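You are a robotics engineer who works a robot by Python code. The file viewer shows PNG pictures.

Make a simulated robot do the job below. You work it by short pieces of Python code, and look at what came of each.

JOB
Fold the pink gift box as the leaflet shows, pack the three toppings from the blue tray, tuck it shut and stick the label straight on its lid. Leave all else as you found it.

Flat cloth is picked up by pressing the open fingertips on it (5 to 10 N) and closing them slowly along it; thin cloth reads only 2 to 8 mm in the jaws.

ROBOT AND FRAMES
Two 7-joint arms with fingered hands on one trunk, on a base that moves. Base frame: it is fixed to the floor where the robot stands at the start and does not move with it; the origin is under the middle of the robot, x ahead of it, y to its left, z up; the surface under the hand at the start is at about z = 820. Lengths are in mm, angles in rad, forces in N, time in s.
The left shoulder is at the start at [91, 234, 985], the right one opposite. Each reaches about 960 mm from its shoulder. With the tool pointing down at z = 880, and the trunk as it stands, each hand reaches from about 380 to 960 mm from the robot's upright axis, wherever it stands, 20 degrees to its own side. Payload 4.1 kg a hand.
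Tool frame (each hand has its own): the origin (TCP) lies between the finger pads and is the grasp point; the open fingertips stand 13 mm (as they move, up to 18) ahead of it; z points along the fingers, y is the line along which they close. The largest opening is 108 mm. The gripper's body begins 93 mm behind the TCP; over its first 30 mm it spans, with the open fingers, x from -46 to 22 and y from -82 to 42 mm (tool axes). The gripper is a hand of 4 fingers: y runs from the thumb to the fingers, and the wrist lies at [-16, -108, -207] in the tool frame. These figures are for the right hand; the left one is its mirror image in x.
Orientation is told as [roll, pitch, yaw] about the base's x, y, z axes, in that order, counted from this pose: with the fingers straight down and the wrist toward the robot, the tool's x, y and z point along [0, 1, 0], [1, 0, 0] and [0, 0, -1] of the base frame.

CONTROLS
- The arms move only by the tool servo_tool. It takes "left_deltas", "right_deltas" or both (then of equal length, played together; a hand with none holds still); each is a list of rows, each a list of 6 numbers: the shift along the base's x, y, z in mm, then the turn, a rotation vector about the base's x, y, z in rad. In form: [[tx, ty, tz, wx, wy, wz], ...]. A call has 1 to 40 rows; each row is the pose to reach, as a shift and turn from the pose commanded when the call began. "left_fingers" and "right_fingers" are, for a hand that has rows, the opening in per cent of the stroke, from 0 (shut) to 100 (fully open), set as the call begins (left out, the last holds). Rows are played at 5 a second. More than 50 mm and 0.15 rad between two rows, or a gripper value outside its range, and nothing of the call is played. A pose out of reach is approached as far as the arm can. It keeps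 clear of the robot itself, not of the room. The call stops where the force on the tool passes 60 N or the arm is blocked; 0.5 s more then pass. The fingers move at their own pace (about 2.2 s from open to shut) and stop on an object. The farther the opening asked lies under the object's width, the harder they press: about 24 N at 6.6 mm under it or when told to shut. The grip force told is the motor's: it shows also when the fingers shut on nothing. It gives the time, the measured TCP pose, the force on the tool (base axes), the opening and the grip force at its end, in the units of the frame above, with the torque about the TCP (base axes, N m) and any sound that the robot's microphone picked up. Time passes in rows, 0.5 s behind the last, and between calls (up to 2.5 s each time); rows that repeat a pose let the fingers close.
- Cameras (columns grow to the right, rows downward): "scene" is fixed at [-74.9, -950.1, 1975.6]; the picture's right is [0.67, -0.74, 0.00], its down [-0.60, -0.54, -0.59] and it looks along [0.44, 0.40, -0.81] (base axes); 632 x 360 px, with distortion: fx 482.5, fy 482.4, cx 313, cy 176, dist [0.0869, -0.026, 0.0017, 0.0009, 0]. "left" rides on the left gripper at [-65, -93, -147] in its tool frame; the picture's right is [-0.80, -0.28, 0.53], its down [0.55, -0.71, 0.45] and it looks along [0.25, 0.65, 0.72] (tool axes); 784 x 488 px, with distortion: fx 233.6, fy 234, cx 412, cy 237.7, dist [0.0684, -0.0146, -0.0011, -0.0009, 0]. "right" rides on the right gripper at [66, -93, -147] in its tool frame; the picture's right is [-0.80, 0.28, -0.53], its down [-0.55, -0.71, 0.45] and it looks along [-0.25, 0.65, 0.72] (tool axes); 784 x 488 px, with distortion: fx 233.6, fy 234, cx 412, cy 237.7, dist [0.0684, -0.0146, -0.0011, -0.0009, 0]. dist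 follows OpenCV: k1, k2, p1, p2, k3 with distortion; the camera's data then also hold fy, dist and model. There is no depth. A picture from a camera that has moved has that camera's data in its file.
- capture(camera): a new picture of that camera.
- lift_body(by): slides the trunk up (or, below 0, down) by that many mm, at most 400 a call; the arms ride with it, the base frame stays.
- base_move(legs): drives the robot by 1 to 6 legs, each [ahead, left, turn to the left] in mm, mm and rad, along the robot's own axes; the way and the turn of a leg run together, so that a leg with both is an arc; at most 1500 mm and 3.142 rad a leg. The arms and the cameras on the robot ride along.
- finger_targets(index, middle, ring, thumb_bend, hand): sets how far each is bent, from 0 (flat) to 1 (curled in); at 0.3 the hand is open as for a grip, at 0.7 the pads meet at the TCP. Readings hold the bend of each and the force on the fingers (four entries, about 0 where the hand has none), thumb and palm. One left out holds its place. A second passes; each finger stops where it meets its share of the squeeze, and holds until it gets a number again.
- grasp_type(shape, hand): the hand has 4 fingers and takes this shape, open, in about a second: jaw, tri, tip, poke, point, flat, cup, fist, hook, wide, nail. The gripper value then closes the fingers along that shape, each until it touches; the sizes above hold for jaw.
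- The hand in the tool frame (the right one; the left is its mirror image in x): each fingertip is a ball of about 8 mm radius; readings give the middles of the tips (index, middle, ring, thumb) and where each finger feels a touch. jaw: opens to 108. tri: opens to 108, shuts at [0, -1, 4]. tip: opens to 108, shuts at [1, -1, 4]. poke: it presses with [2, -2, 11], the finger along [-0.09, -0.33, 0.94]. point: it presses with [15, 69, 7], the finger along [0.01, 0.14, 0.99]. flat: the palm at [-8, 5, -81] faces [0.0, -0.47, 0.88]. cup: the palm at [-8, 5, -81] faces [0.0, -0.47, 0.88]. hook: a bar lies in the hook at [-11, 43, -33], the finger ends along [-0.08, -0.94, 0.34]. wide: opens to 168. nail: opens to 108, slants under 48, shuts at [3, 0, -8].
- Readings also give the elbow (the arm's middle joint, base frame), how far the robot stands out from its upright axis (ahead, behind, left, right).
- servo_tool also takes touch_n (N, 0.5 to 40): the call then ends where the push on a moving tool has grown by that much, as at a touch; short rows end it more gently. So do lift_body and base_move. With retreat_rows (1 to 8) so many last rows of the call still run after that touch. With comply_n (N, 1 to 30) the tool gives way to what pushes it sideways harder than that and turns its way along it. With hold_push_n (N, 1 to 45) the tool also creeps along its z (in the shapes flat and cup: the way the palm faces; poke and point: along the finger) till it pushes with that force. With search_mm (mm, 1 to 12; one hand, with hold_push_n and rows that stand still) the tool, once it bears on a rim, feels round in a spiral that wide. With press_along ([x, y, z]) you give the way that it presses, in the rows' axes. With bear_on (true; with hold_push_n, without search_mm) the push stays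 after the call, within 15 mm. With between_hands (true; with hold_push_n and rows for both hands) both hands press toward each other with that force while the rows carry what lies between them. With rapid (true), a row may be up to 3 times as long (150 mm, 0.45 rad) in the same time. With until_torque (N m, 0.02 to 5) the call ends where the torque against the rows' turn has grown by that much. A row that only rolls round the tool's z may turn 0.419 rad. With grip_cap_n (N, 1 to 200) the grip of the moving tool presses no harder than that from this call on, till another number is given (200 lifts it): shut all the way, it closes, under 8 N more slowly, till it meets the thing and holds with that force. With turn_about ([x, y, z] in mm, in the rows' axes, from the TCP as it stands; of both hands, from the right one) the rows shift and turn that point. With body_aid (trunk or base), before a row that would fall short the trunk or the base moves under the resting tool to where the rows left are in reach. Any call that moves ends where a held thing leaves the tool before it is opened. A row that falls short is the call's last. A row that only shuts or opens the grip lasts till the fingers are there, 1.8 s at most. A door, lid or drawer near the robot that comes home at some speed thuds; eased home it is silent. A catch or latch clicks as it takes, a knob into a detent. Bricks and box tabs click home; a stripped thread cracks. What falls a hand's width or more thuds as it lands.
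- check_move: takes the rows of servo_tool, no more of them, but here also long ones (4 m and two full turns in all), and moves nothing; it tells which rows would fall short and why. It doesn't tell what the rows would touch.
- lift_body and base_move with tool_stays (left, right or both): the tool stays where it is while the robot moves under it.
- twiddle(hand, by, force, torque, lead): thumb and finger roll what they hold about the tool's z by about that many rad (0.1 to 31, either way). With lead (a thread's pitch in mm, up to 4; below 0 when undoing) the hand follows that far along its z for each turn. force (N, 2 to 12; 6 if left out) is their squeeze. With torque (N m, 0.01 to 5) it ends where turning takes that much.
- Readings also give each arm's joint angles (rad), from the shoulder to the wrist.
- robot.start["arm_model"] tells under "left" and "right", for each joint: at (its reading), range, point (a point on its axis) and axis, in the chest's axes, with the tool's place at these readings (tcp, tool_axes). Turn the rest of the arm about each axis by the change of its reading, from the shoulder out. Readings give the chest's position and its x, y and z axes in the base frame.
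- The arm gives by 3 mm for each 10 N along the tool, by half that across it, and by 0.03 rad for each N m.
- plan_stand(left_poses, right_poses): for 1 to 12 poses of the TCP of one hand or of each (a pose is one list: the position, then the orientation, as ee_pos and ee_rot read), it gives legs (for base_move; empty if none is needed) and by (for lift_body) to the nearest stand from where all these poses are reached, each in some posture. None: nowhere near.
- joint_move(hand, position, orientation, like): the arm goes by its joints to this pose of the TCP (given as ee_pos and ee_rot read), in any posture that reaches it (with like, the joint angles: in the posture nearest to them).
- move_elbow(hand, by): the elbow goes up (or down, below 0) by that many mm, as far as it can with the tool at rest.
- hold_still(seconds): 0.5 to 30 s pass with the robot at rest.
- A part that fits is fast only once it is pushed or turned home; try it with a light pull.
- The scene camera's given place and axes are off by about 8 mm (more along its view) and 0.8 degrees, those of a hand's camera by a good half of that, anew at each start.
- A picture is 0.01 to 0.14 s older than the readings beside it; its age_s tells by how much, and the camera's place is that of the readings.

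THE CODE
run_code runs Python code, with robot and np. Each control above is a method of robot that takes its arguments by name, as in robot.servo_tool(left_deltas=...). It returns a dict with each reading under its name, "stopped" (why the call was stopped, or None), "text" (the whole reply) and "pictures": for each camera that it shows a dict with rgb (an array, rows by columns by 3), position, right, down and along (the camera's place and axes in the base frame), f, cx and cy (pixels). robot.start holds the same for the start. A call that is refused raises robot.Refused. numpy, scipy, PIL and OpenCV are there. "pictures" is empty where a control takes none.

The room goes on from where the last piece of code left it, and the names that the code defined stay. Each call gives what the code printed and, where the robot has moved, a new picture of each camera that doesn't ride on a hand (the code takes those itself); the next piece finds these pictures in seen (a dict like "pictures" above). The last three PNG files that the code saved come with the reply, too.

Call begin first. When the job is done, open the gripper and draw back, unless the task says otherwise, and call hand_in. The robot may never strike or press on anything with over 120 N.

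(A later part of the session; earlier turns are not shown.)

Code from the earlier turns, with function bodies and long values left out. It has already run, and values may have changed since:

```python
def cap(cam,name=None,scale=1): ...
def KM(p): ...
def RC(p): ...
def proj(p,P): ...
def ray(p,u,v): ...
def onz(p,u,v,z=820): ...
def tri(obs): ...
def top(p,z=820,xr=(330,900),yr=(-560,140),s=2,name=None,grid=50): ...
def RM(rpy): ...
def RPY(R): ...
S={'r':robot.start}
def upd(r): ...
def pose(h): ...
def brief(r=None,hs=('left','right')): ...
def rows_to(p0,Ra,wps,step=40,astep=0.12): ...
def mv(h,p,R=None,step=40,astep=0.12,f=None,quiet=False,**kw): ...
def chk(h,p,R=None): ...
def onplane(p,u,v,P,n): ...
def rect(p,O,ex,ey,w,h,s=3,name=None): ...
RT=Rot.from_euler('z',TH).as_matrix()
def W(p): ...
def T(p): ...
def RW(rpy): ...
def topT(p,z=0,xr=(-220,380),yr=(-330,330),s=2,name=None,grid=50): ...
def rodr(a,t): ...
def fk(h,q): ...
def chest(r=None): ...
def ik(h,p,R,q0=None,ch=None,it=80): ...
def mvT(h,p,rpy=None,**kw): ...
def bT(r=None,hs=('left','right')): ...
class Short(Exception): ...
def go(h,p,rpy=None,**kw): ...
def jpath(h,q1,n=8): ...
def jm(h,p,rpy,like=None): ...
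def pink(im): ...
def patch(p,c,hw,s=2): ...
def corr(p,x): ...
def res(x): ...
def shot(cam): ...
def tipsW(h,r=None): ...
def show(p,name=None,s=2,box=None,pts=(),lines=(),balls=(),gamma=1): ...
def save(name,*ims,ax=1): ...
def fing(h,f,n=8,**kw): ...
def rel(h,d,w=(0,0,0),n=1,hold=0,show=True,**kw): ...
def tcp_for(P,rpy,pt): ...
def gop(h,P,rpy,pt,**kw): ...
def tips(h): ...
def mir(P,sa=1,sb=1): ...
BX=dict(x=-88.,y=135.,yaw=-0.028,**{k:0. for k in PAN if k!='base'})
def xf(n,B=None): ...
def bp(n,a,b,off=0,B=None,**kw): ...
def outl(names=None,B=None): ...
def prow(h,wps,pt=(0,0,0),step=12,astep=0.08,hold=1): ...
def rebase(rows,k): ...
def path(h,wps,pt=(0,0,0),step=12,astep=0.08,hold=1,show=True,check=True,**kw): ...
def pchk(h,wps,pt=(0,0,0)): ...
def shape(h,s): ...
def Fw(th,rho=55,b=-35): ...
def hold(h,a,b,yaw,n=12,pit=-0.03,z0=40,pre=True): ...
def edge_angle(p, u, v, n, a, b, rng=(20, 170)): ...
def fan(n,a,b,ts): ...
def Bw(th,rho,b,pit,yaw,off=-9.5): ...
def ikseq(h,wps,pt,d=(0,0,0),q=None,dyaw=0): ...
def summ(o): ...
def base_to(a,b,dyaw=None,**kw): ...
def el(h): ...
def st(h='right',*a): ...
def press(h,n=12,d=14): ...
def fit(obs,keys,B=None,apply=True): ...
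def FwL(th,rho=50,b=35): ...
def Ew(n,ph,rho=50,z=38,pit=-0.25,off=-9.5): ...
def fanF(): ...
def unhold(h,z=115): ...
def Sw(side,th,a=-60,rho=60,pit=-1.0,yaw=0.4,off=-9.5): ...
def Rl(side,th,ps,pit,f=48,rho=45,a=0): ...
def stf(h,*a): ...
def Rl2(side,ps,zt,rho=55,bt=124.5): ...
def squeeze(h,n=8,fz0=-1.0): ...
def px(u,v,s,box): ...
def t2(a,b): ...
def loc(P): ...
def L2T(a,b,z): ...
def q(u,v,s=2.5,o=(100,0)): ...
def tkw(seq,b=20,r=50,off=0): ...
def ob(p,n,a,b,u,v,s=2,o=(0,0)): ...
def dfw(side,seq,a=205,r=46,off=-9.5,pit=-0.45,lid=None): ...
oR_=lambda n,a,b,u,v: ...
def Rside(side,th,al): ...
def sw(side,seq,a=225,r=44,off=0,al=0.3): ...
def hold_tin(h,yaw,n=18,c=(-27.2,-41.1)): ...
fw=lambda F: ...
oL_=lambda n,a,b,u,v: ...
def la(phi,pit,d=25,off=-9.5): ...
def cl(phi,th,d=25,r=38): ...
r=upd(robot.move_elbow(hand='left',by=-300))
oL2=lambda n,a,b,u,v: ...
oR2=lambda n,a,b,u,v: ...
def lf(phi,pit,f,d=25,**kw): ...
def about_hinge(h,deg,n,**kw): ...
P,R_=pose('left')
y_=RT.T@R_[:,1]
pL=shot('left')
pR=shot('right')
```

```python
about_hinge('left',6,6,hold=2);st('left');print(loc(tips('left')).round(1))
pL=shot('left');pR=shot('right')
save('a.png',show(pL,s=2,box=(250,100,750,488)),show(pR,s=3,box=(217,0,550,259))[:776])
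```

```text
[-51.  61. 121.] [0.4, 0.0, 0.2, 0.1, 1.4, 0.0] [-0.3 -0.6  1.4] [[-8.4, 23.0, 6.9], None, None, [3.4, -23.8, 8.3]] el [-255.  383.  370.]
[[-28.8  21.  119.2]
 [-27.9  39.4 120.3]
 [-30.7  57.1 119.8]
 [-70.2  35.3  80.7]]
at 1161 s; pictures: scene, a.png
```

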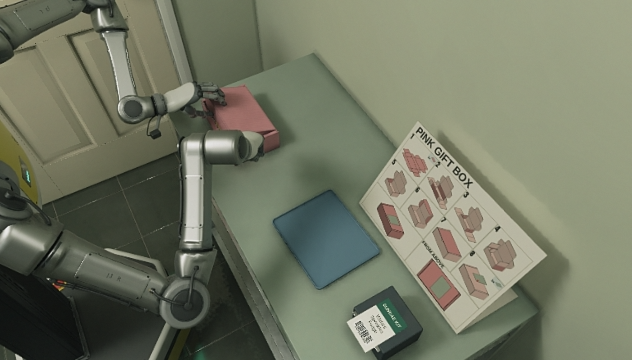

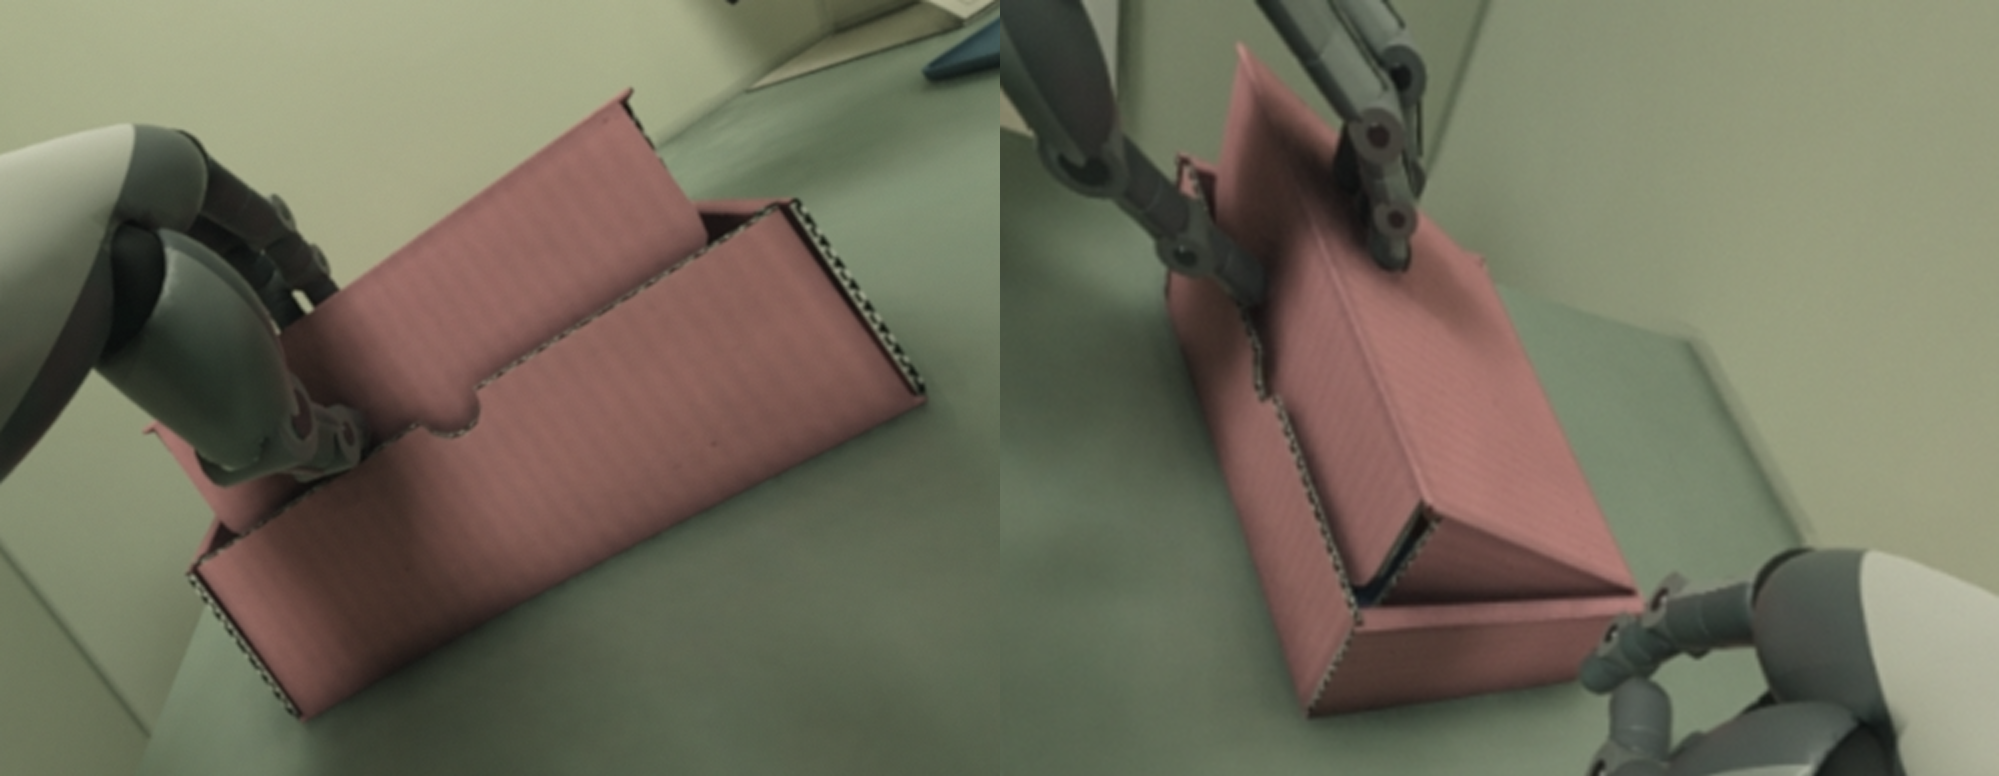

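```python
P,R_=pose('left');pf=np.array([5,28.5,4.]);Pf=T(P+R_@pf)
path('left',[(Pf+[0,0,-1.5],[0,-0.42,BX['yaw']-0.03])],pt=pf,step=3,astep=0.03,hold=1,show=False);st('left')
r=upd(robot.finger_targets(thumb_bend=0.33,hand='left'));print(r['left_fingertips'],r['left_bend']);st('left')
for ph in (74,80,85):
    path('left',[(la(ph,0,d=29)[0],[0,-0.42,BX['yaw']])],pt=pf,step=2,astep=0.03,hold=1,show=False);stf('left',ph)
    if np.linalg.norm(S['r']['left_contact_force'])>8: break
pL=shot('left');pR=shot('right')
save('a.png',show(pL,s=2,box=(250,100,750,488)),show(pR,s=3,box=(217,0,550,259))[:776])
```

```text
Traceback (most recent call last):
  File "code156", line 2, in <module>
    path('left',[(Pf+[0,0,-1.5],[0,-0.42,BX['yaw']-0.03])],pt=pf,step=3,astep=0.03,hold=1,show=False);st('left')
    ~~~~^^^^^^^^^^^^^^^^^^^^^^^^^^^^^^^^^^^^^^^^^^^^^^^^^^^^^^^^^^^^^^^^^^^^^^^^^^^^^^^^^^^^^^^^^^^^^
  File "code29", line 54, in path
    if 'out of reach' in r['text'] or (r['stopped'] and 'touch_n' not in kw): raise Short(str(r['stopped']))
                                                                              ^^^^^^^^^^^^^^^^^^^^^^^^^^^^^^
Short: stopped in row 7 (left hand): the held thing left the tool; the commanded pose is now the measured one
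at 1163 s; pictures: scene
```

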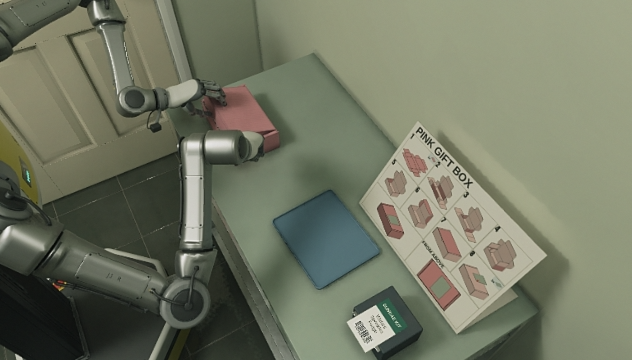

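```python
st('left')
path('left',[(Pf+[0,0,-1.5],[0,-0.42,BX['yaw']-0.03])],pt=pf,step=3,astep=0.03,hold=1,show=False);st('left')
r=upd(robot.finger_targets(thumb_bend=0.33,hand='left'));print(r['left_fingertips'],r['left_bend']);st('left')
pL=shot('left');pR=shot('right')
save('a.png',show(pL,s=2,box=(250,100,750,488)),show(pR,s=3,box=(217,0,550,259))[:776])
```

```text
[-51.  61. 120.] [0.7, 0.3, 0.1, 0.0, 0.0, 0.1] [0.1 0.4 0.6] [[-9.6, 24.4, 7.9], [9.7, 23.5, 8.1], None, None] el [-259.  390.  389.]
[-48.  62. 120.] [0.2, 0.1, 0.2, 0.0, 0.0, 0.0] [-0.5  0.   0.2] None el [-263.  392.  421.]
[[-7.5, 28.9, 3.7], [9.8, 29.4, 4.0], [27.4, 28.7, 0.5], [6.5, -52.6, 3.0]] [0.55, 0.54, 0.54, 0.34]
[-49.  62. 120.] [0.3, 0.4, 0.0, 0.0, 0.0, 0.1] [0.4 0.2 0.5] [None, [4.8, 27.4, 12.6], None, None] el [-263.  392.  421.]
at 1166 s; pictures: scene, a.png
```

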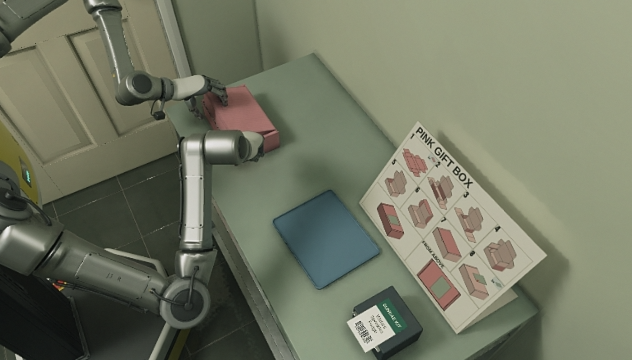

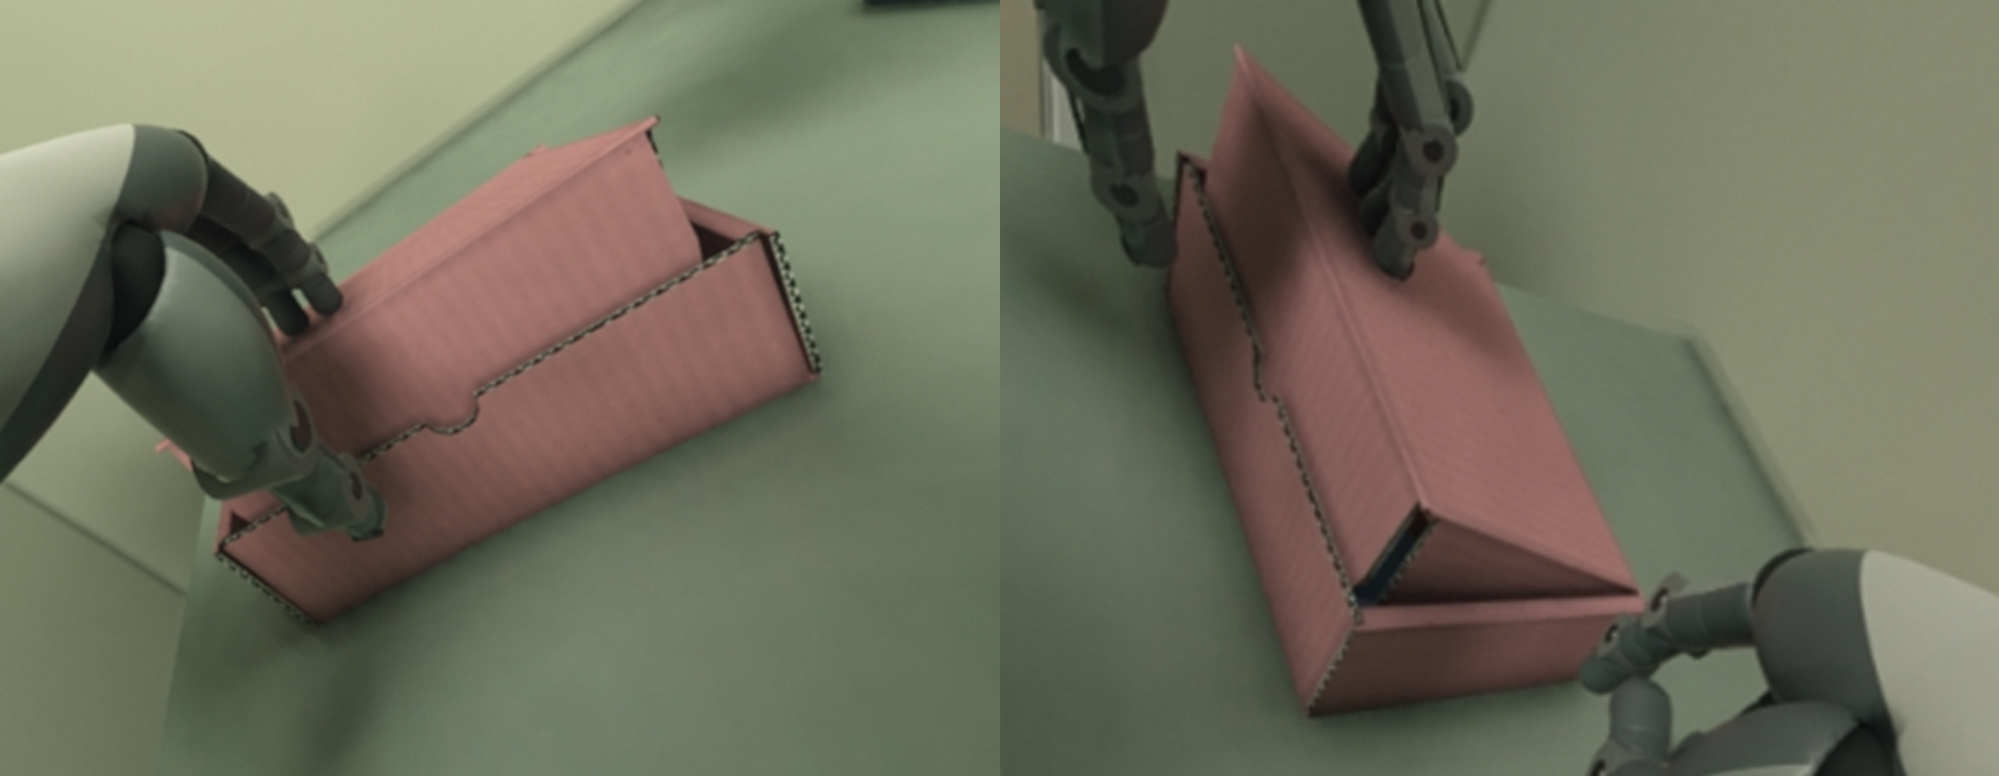

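```python
for ph in (73,78,82,86,88,90):
    path('left',[(la(ph,0,d=31)[0],[0,-0.42,BX['yaw']])],pt=pf,step=2,astep=0.03,hold=2,show=False);stf('left',ph)
    if np.linalg.norm(S['r']['left_contact_force'])>10: break
pL=shot('left');pR=shot('right')
save('a.png',show(pL,s=2,box=(250,100,750,488)),show(pR,s=3,box=(217,0,550,259))[:776])
```

```text
73 [[-52.0, 81.0, 114.0], [-133.0, 80.0, 81.0]] w 72.9 [0.4, 1.2, 0.0, 0.0, 0.0, 0.0] [ 0.2 -0.6  2.1] []
78 [[-55.0, 78.0, 105.0], [-136.0, 77.0, 72.0]] w 72.4 [0.1, 1.2, 0.0, 0.1, 0.0, 0.0] [0.9 0.2 1.7] []
82 [[-58.0, 80.0, 100.0], [-138.0, 80.0, 66.0]] w 72.4 [0.1, 2.0, 0.1, 0.0, 0.0, 0.1] [ 0.9 -0.   2.2] []
86 [[-59.0, 80.0, 89.0], [-140.0, 79.0, 57.0]] w 72.3 [0.0, 3.1, 0.0, 0.0, 0.1, 0.0] [-1.3  0.6  2.7] []
88 [[-59.0, 79.0, 85.0], [-140.0, 78.0, 52.0]] w 72.3 [0.0, 3.3, 0.1, 0.0, 0.1, 0.0] [-0.3 -0.3  2.9] []
90 [[-60.0, 81.0, 81.0], [-140.0, 80.0, 48.0]] w 72.3 [0.0, 0.4, 0.0, 0.1, 0.1, 0.1] [ 0.4 -0.4  0.6] []
at 1174 s; pictures: scene, a.png
```

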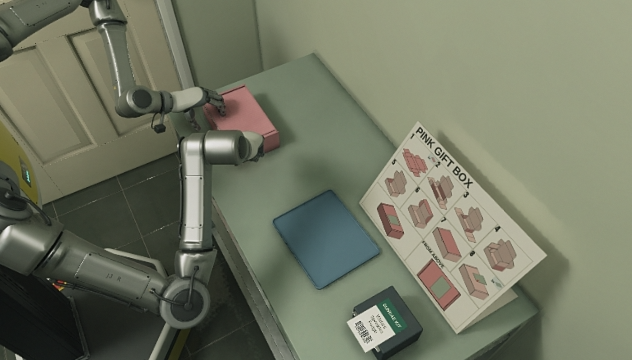

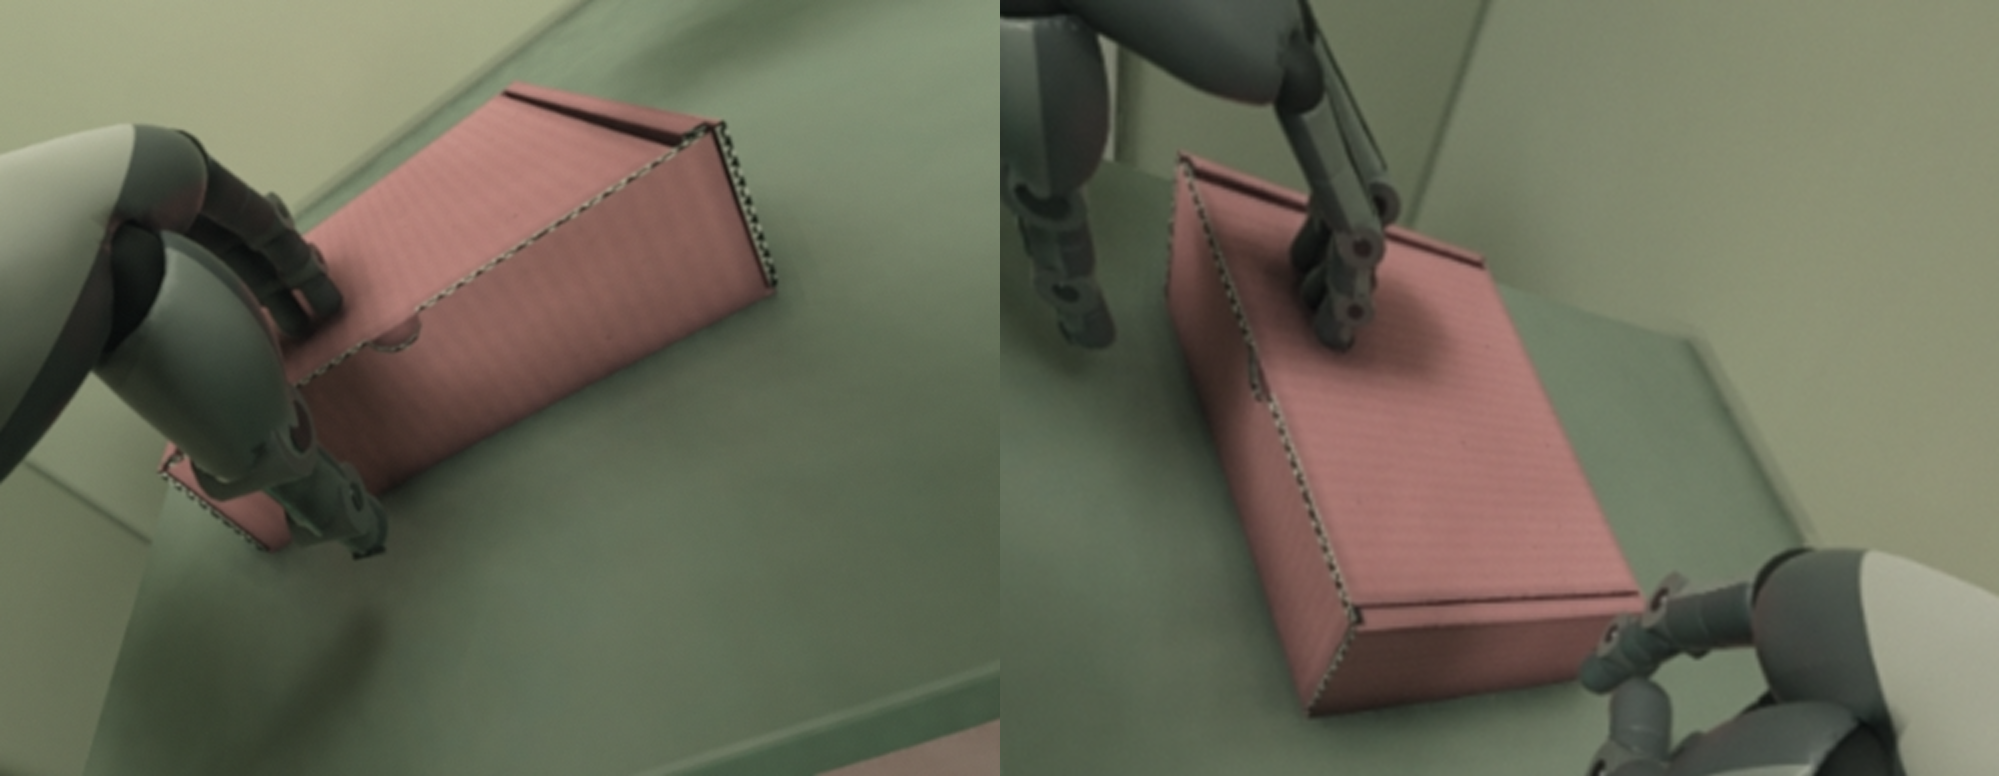

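```python
print(S['r']['text'][:300]); print([k for k in S['r'] if 'sound' in k or 'heard' in k])
r=rel('left',[0,0,-6],n=8,touch_n=5);stf('left')
print([l for l in r['text'].split('\n')][:3])
for i in range(3):
    try: rel('left',[0,0,4],n=3,hold=1,show=False)
    except Short as e: print(e)
    stf('left')
path('left',[([-130,190,150],[0,-0.1,-0.8])],step=15,astep=0.1,hold=3)
r=upd(robot.hold_still(seconds=3))
pL=shot('left');pR=shot('right')
show(pL,'a.png',s=4,box=(300,100,650,400));show(pR,'b.png',s=5,box=(240,20,480,260));
```

```text
clock: 1173.7
left_ee_pos: [468.6, -60.6, 892.9]
left_ee_rot: [0.005, -0.424, -0.325]
left_contact_force: [0.3, -0.5, 0.6]
left_mean force: [0.53, -0.15, -0.06]
left_moment: [-0.02, -0.04, 0.02]
left_grip_width: 72.3
left_grasp_force: 0.4
left_shape: fingers
left_bend: [0.55, 0.54, 0.54, 0.34]
left_
[]
t 1175.5 left [-87.4  71.6  70.9] [0.004, -0.429, -0.017] F [-0.4  0.4  3.9] w 72.3 gf 2.1 ff [0.0, 3.8, 0.0, 0.1, 0.0, 0.1] 
[[-59.0, 81.0, 80.0], [-139.0, 80.0, 45.0]] w 72.3 [0.0, 3.8, 0.0, 0.1, 0.0, 0.1] [-0.4  0.4  3.9] []
['clock: 1175.5', 'left_ee_pos: [469.2, -61.1, 890.9]', 'left_ee_rot: [0.004, -0.429, -0.328]']
[[-59.0, 80.0, 79.0], [-140.0, 79.0, 45.0]] w 72.3 [0.0, 0.8, 0.1, 0.1, 0.1, 0.1] [-0.4 -0.5  1.2] []
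[[-59.0, 82.0, 83.0], [-139.0, 81.0, 49.0]] w 72.3 [0.0, 0.0, 0.0, 0.0, 0.1, 0.1] [ 0.7 -0.7  0.6] []
[[-59.0, 82.0, 87.0], [-139.0, 81.0, 53.0]] w 72.3 [0.0, 0.0, 0.0, 0.1, 0.1, 0.1] [-1.  -0.2 -0.3] []
t 1181.7 left [-130.1  188.   150. ] [0.003, -0.094, -0.802] F [-0.8 -0.6  0.6] w 72.3 gf 0.1 ff [0.1, 0.0, 0.0, 0.0, 0.1, 0.1]
at 1185 s; pictures: scene, a.png, b.png
```

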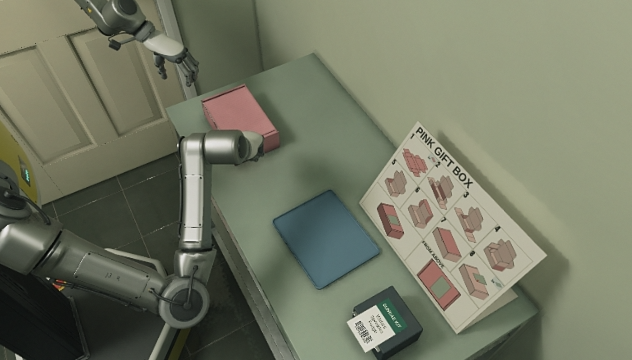

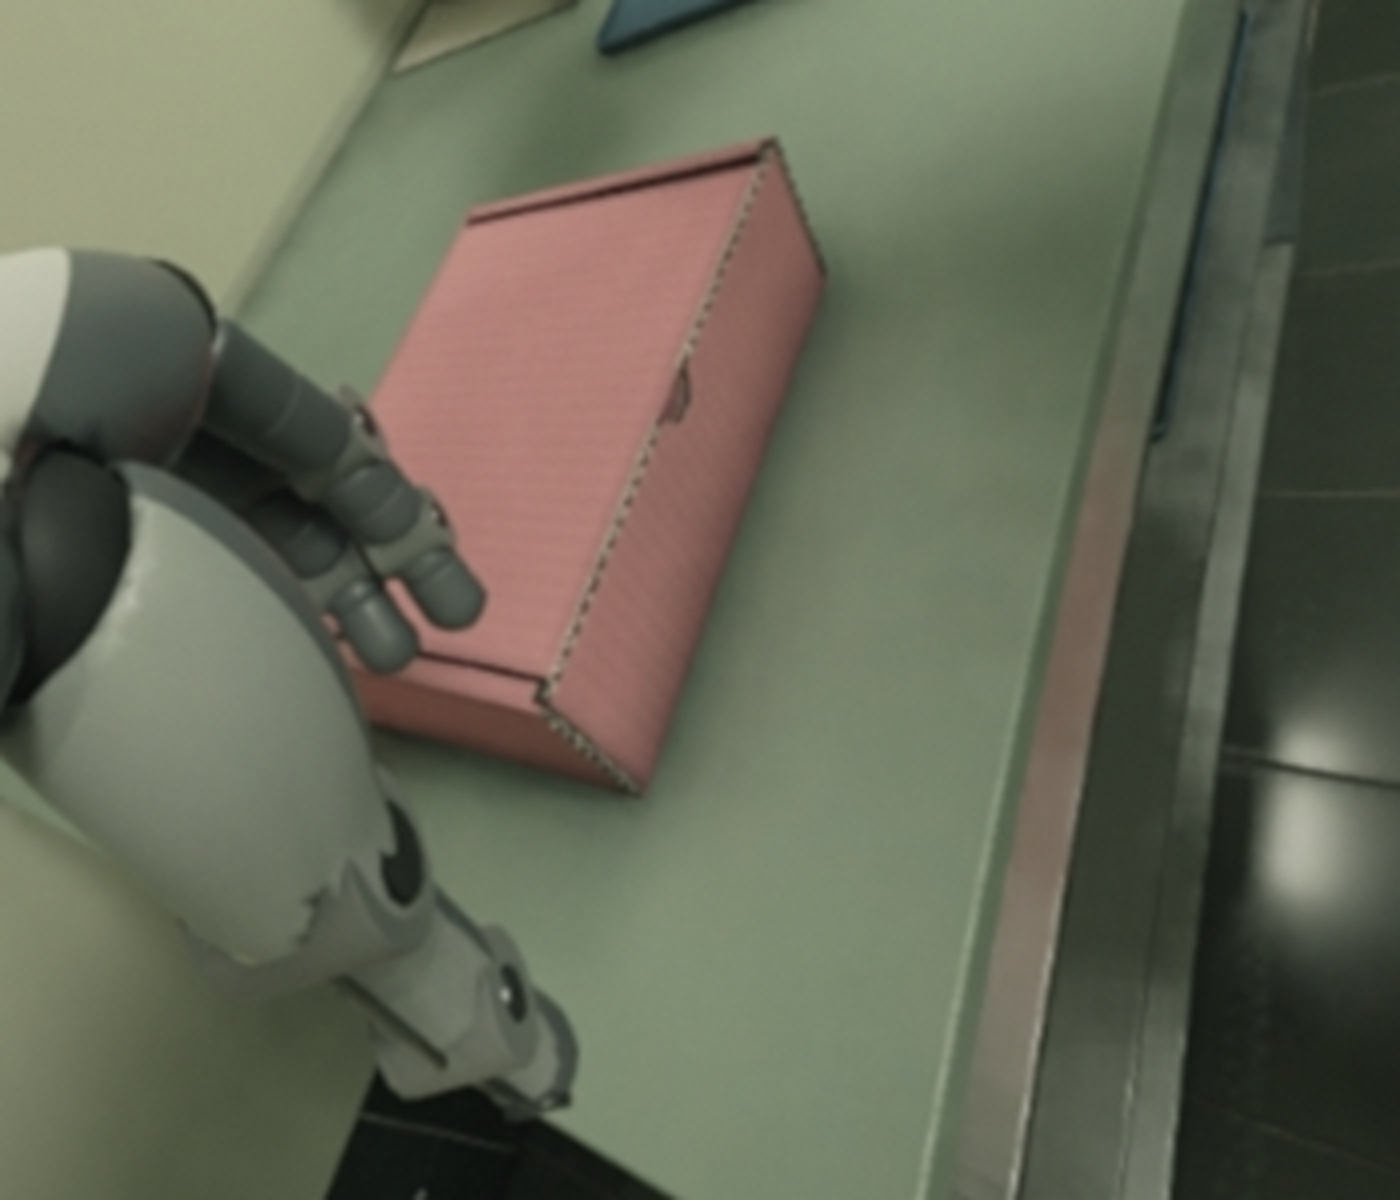

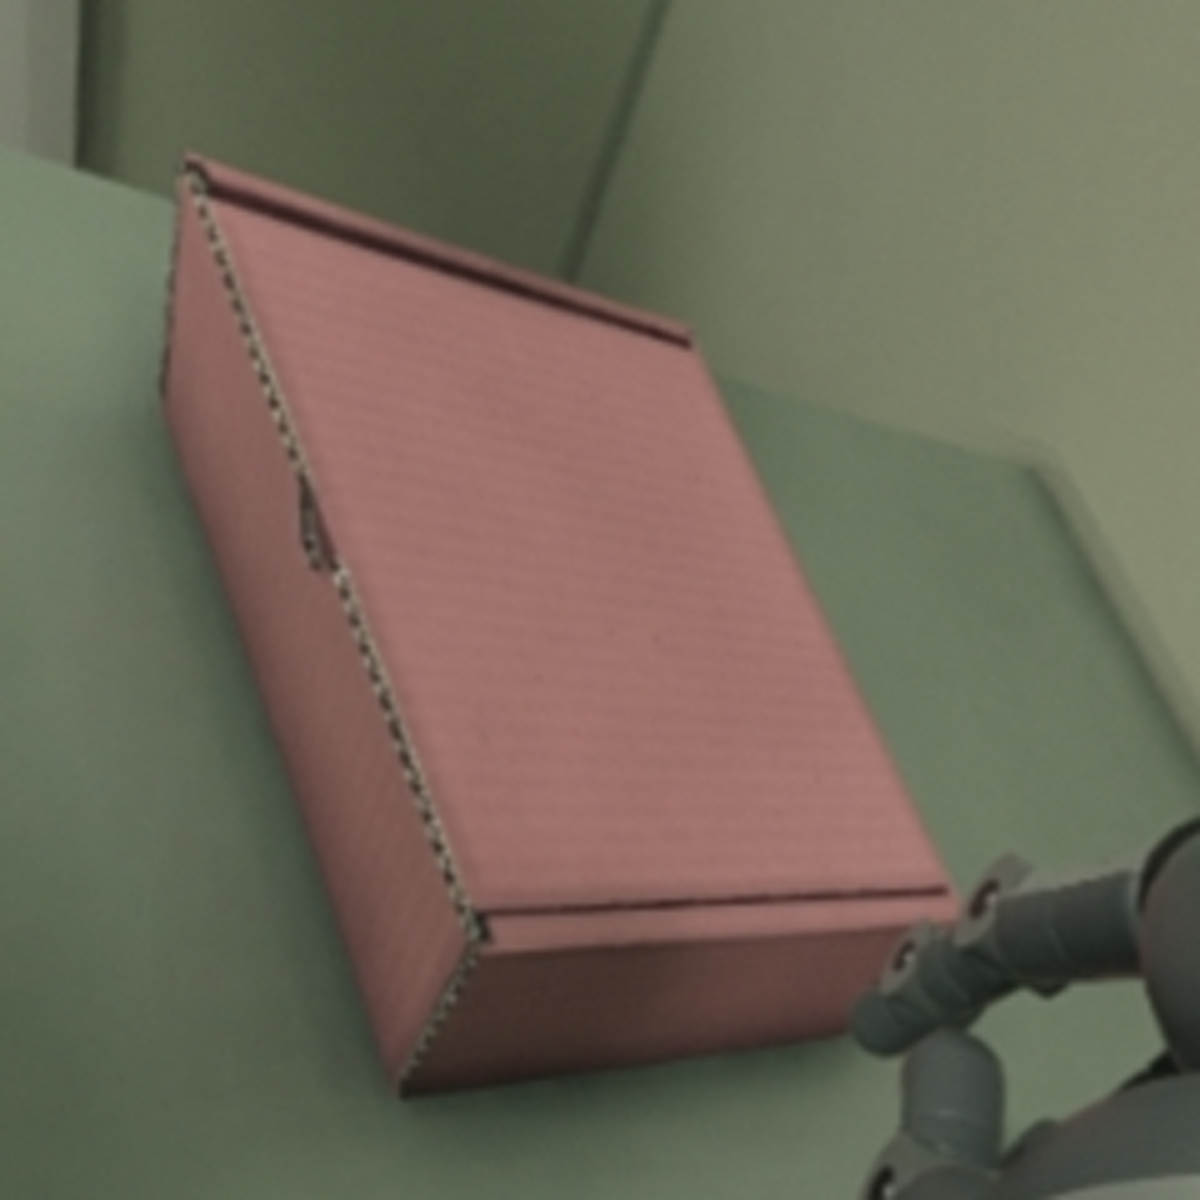

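```python
oL_=lambda n,a,b,u,v: ob(pL,n,a,b,u,v,4,(300,100))
oR_=lambda n,a,b,u,v: ob(pR,n,a,b,u,v,5,(240,20))
BX.update(lid=90.5,tuck=96,F=90)
fit([oL_('base',-74,115,640,793),oL_('base',-74,-115,826,272),oL_('oR',-75,-186,776,139),oL_('oL',-75,186,540,706),oL_('oR',75,-186,471,209),
 oR_('oL',-75,186,188,152),oR_('base',-74,115,165,397),oR_('base',-74,-115,402,1095),oR_('oL',75,186,692,329),oR_('oR',-75,-186,485,950),oR_('oR',75,-186,961,915)],['x','y','yaw'])
shape('right','jaw')
path('right',[([-110,-330,200],[0,0,0.3]),([-110,-520,220],[0,0,-0.2])],step=30,astep=0.12,hold=3)
print(el('right'))
p1=shot('right');show(p1,'a.png',s=2.4);
```

```text
{'x': -18.163, 'y': 42.352, 'yaw': -0.007} res [ 0.   0.6 -1.1  2.  -1.7  0.8  0.1  0.8 -1.6  1.4 -1.1  2.6 -0.5  3.  -1.2  0.6 -0.4  1.6 -2.2  0.3  1.2  0.7]
t 1189.7 right [-109.5 -522.3  219.2] [-0.004, 0.001, -0.197] F [-0.2 -0.2 -0.3] w 105.4 gf 0.0 ff [0.1, 0.0, 0.1, 0.0, 0.0, 0.0] 
[-480. -577.  208.]
at 1190 s; pictures: scene, a.png
```

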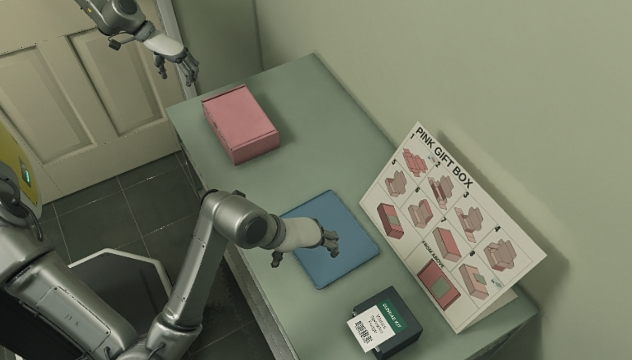

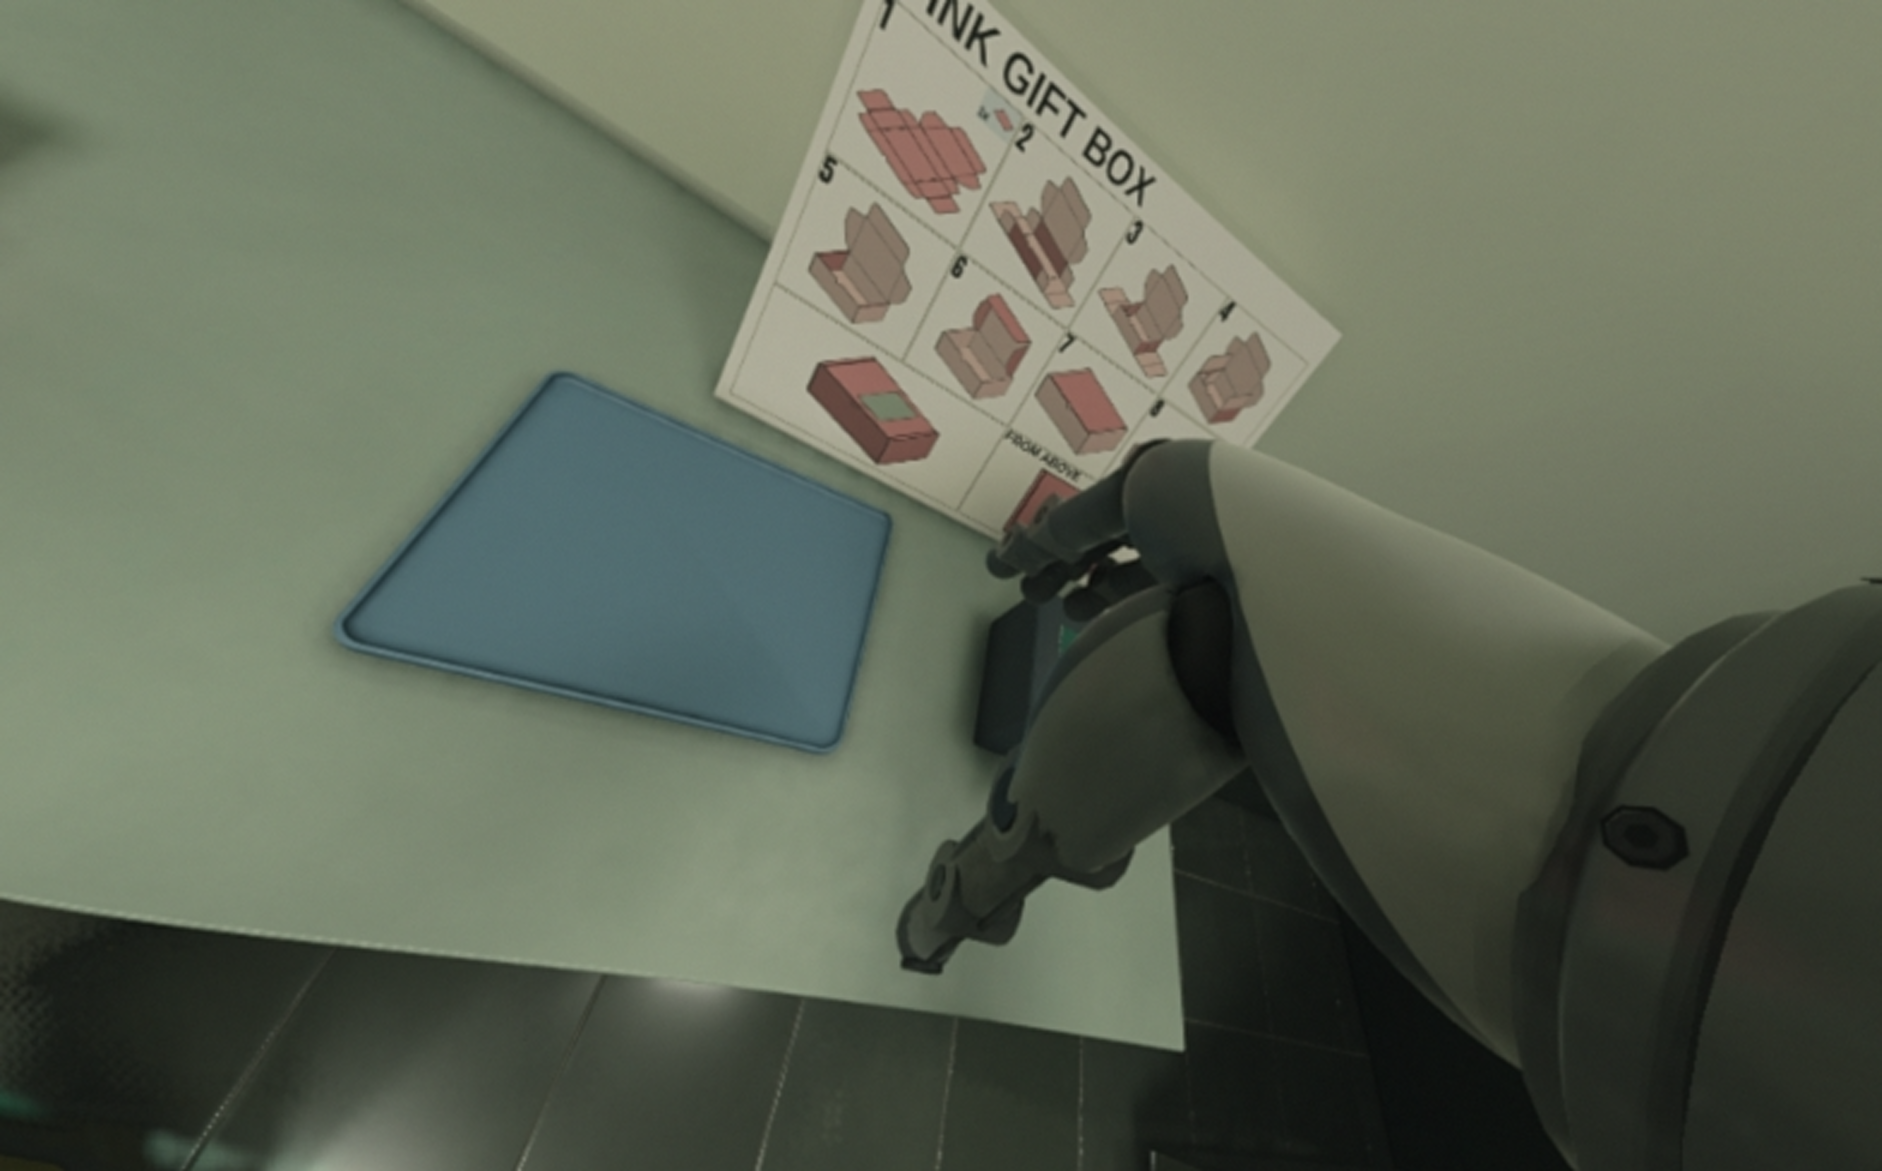

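```python
path('right',[([-90,-780,220],[0,0,0.0])],step=30,astep=0.12,hold=4,f=10)
print(el('right'))
p1=shot('right');show(p1,'a.png',s=2.4)
path('right',[([-110,-800,130],[0,-0.35,0.0])],step=20,astep=0.1,hold=4)
print(el('right'))
p2=shot('right');show(p2,'b.png',s=2.4);
```

```text
t 1193.0 right [ -90.1 -780.   219.6] [-0.0, -0.005, -0.002] F [ 0.2 -0.4 -0.2] w 12.2 gf 0.1 ff [0.1, 0.0, 0.0, 0.1, 0.0, 0.1] 
[-463. -605.  299.]
t 1194.9 right [-111.6 -798.1  129. ] [0.005, -0.34, -0.002] F [ 1.2 -0.   0. ] w 12.2 gf 0.0 ff [0.1, 0.0, 0.1, 0.0, 0.1, 0.0] 
[-534. -589.  203.]
at 1195 s; pictures: scene, a.png, b.png
```

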